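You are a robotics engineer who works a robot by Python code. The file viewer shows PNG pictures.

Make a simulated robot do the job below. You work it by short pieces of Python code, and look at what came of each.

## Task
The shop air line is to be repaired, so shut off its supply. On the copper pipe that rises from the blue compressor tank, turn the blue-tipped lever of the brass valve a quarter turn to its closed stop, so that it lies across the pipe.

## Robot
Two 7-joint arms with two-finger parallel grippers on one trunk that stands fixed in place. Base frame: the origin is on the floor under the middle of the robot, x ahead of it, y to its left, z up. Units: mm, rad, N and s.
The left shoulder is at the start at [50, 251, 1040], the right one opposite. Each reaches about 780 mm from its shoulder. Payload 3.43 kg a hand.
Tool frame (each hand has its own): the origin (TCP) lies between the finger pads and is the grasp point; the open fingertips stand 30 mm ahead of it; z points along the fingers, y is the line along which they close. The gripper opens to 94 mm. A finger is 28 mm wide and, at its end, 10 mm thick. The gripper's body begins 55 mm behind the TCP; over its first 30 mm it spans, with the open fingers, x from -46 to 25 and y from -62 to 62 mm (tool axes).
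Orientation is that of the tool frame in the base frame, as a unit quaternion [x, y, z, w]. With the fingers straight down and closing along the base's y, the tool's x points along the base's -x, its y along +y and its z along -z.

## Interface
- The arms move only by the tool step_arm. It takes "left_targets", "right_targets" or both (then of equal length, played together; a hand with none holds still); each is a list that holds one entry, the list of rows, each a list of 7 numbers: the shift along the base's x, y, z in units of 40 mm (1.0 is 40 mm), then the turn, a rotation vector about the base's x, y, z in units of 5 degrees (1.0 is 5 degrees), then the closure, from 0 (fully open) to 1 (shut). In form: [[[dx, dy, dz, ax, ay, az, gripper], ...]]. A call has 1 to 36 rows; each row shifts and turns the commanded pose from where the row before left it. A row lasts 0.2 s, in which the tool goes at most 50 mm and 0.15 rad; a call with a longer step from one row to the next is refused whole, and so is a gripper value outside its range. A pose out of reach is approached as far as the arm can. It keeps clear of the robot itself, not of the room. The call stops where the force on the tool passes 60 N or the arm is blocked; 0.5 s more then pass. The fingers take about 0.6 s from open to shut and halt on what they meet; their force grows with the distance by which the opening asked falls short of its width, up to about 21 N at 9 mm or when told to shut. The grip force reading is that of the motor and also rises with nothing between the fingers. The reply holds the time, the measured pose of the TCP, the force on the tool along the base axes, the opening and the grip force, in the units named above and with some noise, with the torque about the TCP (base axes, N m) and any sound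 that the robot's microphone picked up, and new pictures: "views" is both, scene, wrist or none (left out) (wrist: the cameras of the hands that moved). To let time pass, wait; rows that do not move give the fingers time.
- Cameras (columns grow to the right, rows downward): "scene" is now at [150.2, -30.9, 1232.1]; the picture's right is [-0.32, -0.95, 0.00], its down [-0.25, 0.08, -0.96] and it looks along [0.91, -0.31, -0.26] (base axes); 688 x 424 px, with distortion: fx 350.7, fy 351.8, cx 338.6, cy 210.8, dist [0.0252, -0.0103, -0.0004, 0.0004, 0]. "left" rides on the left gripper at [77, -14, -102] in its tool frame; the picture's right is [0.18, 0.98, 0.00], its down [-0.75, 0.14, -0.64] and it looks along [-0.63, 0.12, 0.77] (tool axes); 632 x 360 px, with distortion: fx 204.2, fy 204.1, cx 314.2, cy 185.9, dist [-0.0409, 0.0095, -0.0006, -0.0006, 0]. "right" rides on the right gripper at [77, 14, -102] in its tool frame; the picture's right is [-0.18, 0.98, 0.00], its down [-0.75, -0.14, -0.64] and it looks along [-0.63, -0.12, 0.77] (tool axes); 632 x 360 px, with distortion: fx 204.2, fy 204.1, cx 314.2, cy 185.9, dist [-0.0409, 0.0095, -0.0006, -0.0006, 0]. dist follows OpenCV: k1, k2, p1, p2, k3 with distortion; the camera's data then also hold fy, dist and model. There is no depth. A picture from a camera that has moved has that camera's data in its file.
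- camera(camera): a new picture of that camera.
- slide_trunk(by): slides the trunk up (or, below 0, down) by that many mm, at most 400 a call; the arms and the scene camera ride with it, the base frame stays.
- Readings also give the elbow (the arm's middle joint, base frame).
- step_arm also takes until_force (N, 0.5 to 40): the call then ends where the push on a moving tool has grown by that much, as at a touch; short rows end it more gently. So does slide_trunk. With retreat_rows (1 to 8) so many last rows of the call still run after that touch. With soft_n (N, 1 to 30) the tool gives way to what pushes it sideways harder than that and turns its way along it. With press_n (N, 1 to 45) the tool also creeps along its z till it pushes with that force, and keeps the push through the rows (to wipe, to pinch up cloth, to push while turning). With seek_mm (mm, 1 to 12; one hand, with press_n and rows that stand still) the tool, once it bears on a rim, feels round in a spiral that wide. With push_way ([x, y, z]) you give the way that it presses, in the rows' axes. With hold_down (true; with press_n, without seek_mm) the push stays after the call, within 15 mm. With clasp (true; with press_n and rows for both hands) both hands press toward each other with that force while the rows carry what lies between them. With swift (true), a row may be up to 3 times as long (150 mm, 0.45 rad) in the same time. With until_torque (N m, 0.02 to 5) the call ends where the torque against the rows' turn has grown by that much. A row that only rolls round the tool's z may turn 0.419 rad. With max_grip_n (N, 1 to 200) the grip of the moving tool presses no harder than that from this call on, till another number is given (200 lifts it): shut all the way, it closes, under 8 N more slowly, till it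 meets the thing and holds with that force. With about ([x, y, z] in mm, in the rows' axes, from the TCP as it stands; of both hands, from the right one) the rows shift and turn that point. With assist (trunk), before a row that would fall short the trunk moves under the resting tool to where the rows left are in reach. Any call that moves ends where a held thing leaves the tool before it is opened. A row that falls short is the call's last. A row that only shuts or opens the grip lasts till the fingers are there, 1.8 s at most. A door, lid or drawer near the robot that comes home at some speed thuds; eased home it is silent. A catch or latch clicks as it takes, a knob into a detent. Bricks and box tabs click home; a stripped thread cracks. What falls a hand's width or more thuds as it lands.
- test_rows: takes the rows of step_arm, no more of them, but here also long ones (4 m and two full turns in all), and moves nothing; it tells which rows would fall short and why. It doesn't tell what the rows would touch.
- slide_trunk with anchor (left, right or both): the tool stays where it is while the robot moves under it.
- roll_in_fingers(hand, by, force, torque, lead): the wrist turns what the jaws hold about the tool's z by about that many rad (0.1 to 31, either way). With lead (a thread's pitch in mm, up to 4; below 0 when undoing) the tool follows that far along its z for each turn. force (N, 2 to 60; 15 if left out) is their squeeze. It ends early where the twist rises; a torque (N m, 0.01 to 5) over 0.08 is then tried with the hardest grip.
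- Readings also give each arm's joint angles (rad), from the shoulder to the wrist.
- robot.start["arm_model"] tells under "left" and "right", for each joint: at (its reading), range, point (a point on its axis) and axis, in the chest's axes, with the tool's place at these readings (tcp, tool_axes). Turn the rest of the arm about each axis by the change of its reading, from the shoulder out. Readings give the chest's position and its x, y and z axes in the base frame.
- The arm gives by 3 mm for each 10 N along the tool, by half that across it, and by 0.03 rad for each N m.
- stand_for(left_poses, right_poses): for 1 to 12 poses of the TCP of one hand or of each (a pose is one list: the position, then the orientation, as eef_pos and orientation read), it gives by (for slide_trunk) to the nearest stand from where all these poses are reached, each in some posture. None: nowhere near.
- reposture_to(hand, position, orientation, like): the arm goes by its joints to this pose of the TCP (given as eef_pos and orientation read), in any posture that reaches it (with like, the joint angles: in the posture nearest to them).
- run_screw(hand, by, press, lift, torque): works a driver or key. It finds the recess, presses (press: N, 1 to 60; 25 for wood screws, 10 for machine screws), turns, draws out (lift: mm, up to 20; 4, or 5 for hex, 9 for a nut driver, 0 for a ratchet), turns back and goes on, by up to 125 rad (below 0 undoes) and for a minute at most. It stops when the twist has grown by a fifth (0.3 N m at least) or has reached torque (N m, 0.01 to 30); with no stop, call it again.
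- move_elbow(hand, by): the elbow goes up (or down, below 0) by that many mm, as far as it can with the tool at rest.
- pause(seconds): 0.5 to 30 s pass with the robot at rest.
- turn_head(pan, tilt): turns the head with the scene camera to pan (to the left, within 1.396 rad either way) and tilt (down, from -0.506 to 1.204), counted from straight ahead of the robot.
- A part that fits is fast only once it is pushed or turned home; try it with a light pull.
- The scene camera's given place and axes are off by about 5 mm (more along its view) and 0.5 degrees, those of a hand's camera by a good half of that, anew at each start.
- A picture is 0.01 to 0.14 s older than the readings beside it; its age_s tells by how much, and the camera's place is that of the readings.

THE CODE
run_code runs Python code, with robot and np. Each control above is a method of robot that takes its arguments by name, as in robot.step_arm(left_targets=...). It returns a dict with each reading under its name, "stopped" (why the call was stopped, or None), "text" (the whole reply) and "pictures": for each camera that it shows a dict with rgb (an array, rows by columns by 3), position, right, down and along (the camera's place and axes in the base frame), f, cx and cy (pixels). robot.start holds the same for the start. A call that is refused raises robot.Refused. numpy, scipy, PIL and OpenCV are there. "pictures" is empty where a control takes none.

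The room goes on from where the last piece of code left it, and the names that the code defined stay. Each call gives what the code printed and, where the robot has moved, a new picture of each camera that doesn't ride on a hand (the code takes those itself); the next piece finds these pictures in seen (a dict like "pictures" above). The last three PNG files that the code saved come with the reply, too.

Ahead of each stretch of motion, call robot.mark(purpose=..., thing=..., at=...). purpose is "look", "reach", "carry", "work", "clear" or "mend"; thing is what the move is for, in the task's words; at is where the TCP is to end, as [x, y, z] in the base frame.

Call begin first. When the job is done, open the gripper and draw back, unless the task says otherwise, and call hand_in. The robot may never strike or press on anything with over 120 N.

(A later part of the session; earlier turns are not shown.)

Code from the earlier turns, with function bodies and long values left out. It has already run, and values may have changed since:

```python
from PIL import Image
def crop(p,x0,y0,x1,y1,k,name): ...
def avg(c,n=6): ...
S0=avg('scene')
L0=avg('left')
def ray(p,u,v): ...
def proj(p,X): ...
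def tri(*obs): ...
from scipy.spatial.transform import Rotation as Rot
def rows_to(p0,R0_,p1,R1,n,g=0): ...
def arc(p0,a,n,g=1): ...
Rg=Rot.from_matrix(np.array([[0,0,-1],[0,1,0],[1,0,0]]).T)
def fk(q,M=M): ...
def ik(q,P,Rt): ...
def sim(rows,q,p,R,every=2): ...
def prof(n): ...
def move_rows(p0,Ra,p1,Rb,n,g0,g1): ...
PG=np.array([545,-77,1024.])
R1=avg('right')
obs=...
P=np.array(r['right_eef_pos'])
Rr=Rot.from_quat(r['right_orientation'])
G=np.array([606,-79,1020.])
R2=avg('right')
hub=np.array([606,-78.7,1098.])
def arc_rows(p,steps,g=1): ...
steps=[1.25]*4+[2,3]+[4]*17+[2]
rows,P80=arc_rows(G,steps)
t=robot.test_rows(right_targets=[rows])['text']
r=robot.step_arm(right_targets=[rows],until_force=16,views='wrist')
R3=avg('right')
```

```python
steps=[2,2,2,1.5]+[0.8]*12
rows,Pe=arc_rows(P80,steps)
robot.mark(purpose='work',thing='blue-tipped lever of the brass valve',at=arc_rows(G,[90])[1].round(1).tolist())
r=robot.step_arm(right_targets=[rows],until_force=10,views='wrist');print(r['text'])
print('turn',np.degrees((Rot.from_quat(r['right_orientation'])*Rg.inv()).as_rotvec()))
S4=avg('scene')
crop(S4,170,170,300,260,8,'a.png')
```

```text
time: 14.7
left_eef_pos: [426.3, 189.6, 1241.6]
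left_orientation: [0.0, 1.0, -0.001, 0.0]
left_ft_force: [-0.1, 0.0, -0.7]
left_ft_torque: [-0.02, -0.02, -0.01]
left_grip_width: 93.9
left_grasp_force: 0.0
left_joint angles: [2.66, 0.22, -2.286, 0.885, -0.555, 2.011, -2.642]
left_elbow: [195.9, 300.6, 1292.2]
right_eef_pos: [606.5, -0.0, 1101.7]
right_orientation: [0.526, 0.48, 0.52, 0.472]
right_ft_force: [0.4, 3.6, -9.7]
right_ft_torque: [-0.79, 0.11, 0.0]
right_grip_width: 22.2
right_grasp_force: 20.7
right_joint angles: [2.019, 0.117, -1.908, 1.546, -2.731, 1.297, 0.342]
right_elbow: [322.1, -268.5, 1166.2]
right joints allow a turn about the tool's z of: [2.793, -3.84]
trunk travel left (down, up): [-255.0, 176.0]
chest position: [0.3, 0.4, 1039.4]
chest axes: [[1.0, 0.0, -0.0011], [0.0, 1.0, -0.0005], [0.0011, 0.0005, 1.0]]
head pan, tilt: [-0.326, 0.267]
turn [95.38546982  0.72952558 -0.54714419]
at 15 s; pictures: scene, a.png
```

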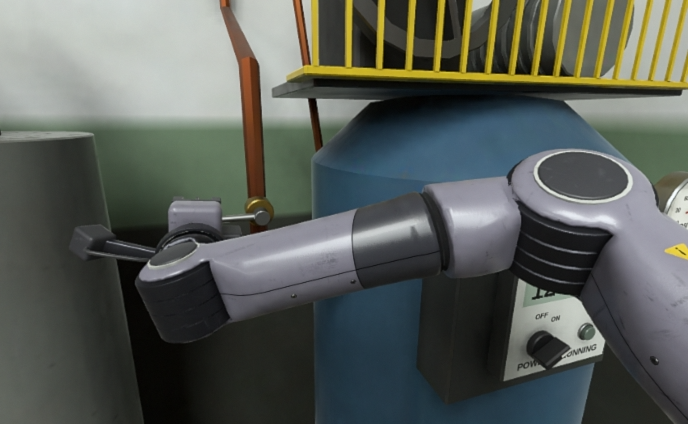

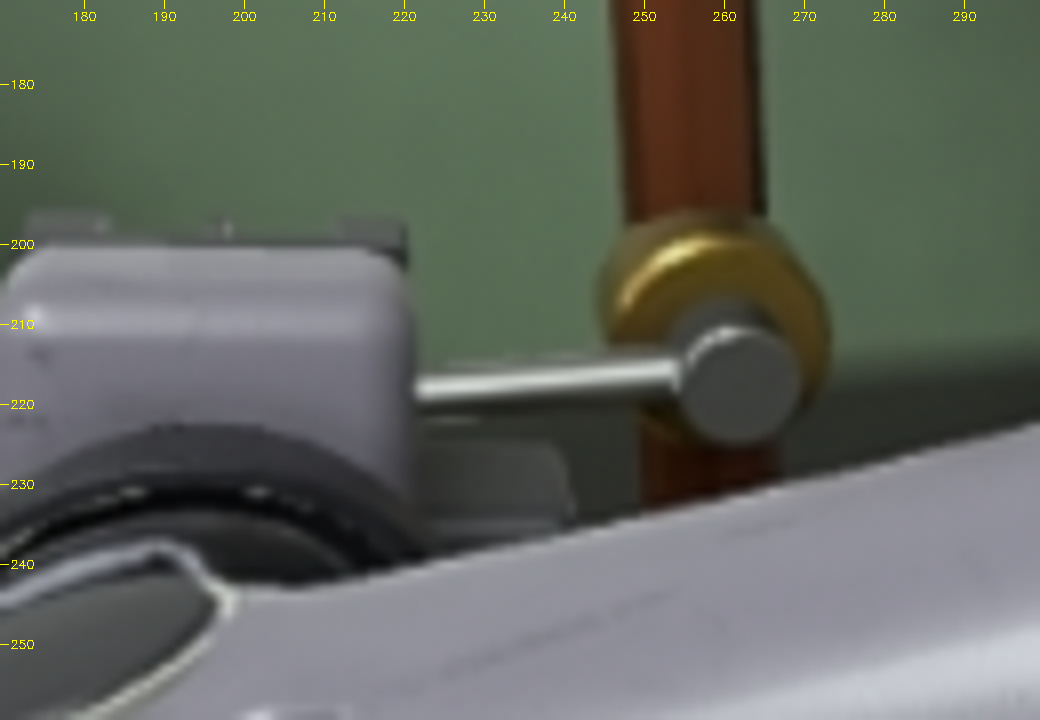

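```python
def onx(p,u,v,x):
    o,d=ray(p,u,v);return o+d*(x-o[0])/d[0]
a=onx(S4,222.5,218,615);b=onx(S4,253,215.8,615)
print(a,b,np.degrees(np.arctan2(a[1]-b[1],b[2]-a[2])))
a=onx(S0,264.2,282.8,618);b=onx(S0,263,252.5,618);print(a,b)
print(r['stopped'])
```

```text
[ 615.          -27.66489606 1101.37801377] [ 615.          -66.33123625 1100.78922294] 90.87240278109967
[ 618.          -76.21857075 1000.01135218] [ 618.          -77.06515962 1046.20641947]
None
at 15 s; pictures: none, as the robot has not moved
```

```python
P=np.array(r['right_eef_pos']);Rr=Rot.from_quat(r['right_orientation'])
E=P+[-100,0,0]
rows=[[0,0,0,0,0,0,0.35]]+move_rows(P,Rr,E,Rr,6,0.35,0.0)
for x in rows:x[6]=max(0.0,x[6])
t=robot.test_rows(right_targets=[rows])['text'];print(t)
assert 'every row' in t
robot.mark(purpose='clear',thing='blue-tipped lever of the brass valve',at=E.round(1).tolist())
r=robot.step_arm(right_targets=[rows],views='wrist');print(r['text'])
S5=avg('scene');R5=avg('right');L5=avg('left')
Image.fromarray(R5['rgb']).resize((1264,720),Image.BICUBIC).save('r.png')
crop(S5,160,170,290,260,8,'a.png')
crop(R5,270,60,360,190,8,'l.png')
```

```text
every row is in reach
time: 17.9
left_eef_pos: [424.9, 189.1, 1242.3]
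left_orientation: [0.0, 1.0, 0.0, 0.0]
left_ft_force: [0.0, 0.3, 0.4]
left_ft_torque: [0.01, 0.03, 0.01]
left_grip_width: 93.9
left_grasp_force: 0.0
left_joint angles: [2.662, 0.222, -2.286, 0.887, -0.555, 2.011, -2.642]
left_elbow: [195.9, 300.6, 1292.2]
right_eef_pos: [505.5, -1.1, 1106.2]
right_orientation: [0.532, 0.467, 0.529, 0.469]
right_ft_force: [0.5, 0.7, -0.7]
right_ft_torque: [0.0, 0.01, 0.03]
right_grip_width: 94.0
right_grasp_force: 0.0
right_joint angles: [2.131, 0.148, -1.857, 1.908, -2.646, 1.599, 0.461]
right_elbow: [303.7, -275.3, 1193.0]
right joints allow a turn about the tool's z of: [2.793, -2.967]
trunk travel left (down, up): [-255.0, 176.0]
chest position: [-0.3, 0.3, 1040.8]
chest axes: [[1.0, 0.0, -0.0002], [0.0, 1.0, 0.0], [0.0002, 0.0, 1.0]]
head pan, tilt: [-0.326, 0.267]
at 18 s; pictures: scene, r.png, a.png, l.png
```

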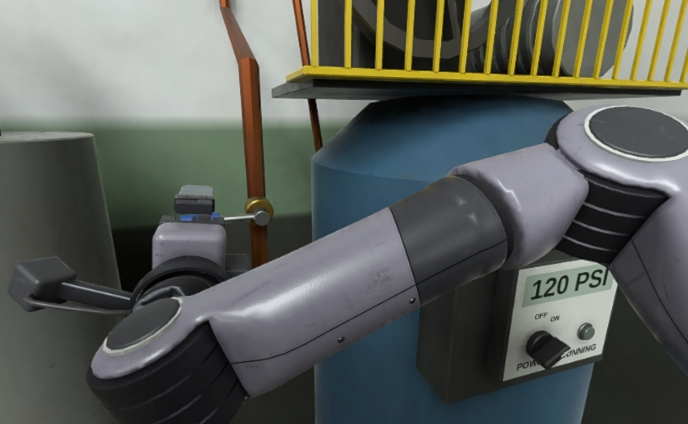

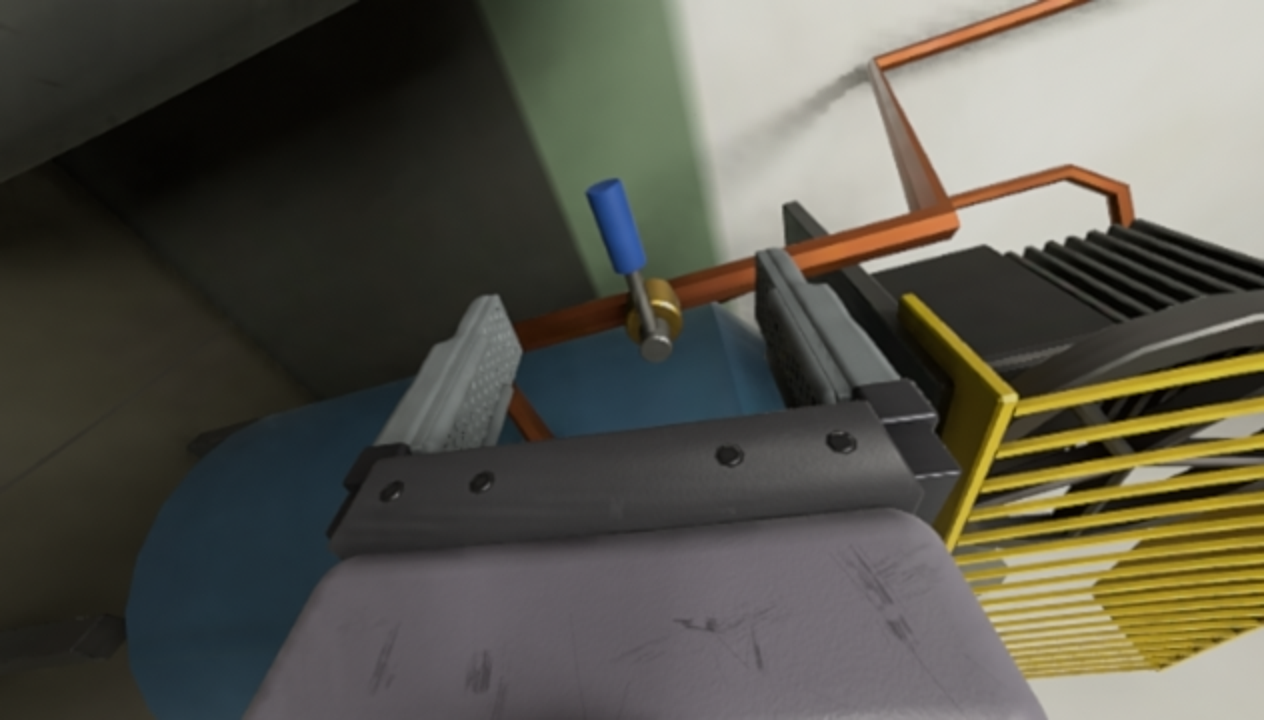

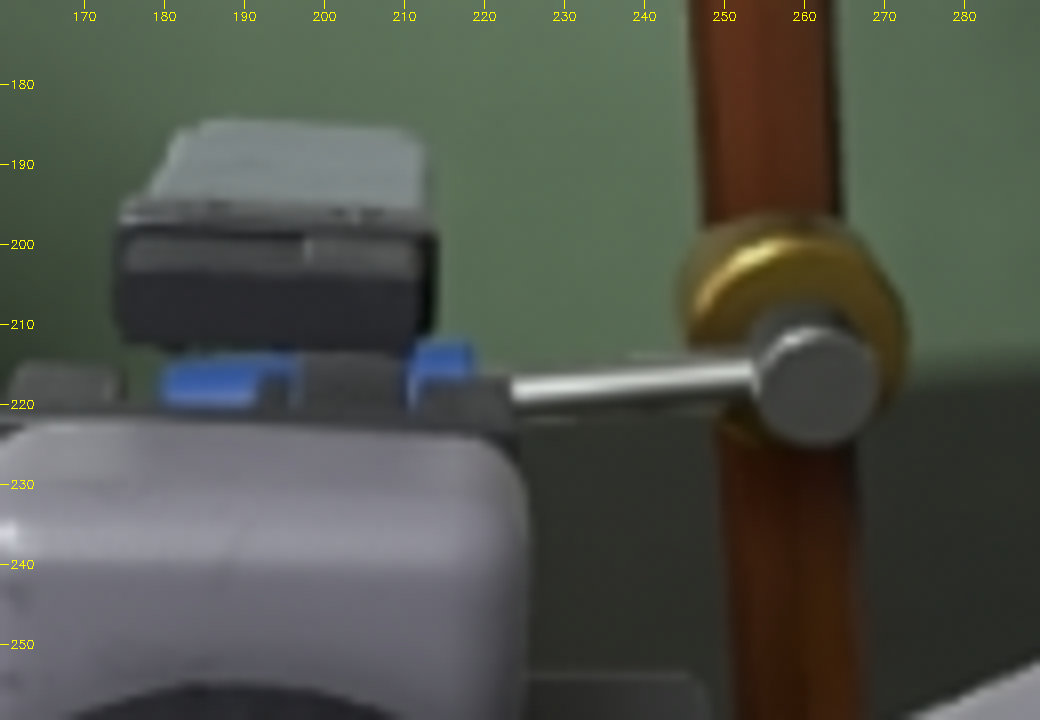

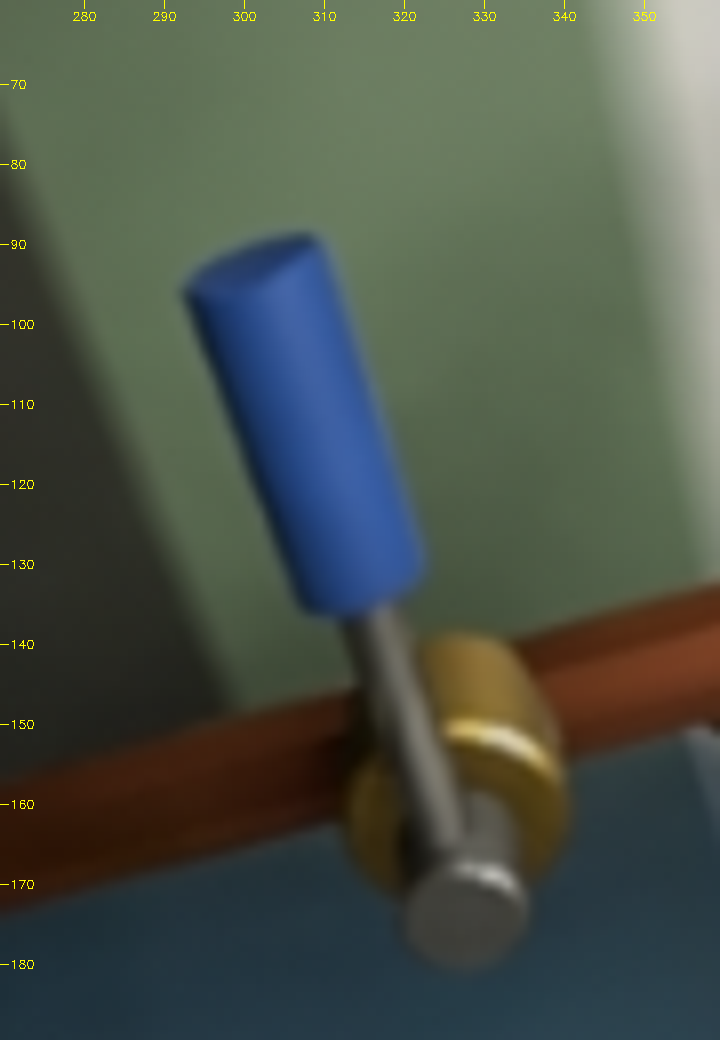

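```python
h=onx(R5,327.8,174.5,609);t=onx(R5,301,92.7,618)
print(h,t,np.degrees(np.arctan2(t[1]-h[1],h[2]-t[2])))
a=onx(S5,224.5,218.2,615);b=onx(S5,252.5,216,615)
print(np.degrees(np.arctan2(a[1]-b[1],b[2]-a[2])))
```

```text
[ 609.          -77.42745789 1098.91505415] [ 618.           22.29262345 1099.26357304] 90.20024632972726
90.51701351242343
at 18 s; pictures: none, as the robot has not moved
```

Request:
hand_in()

```text
Handed in.
```

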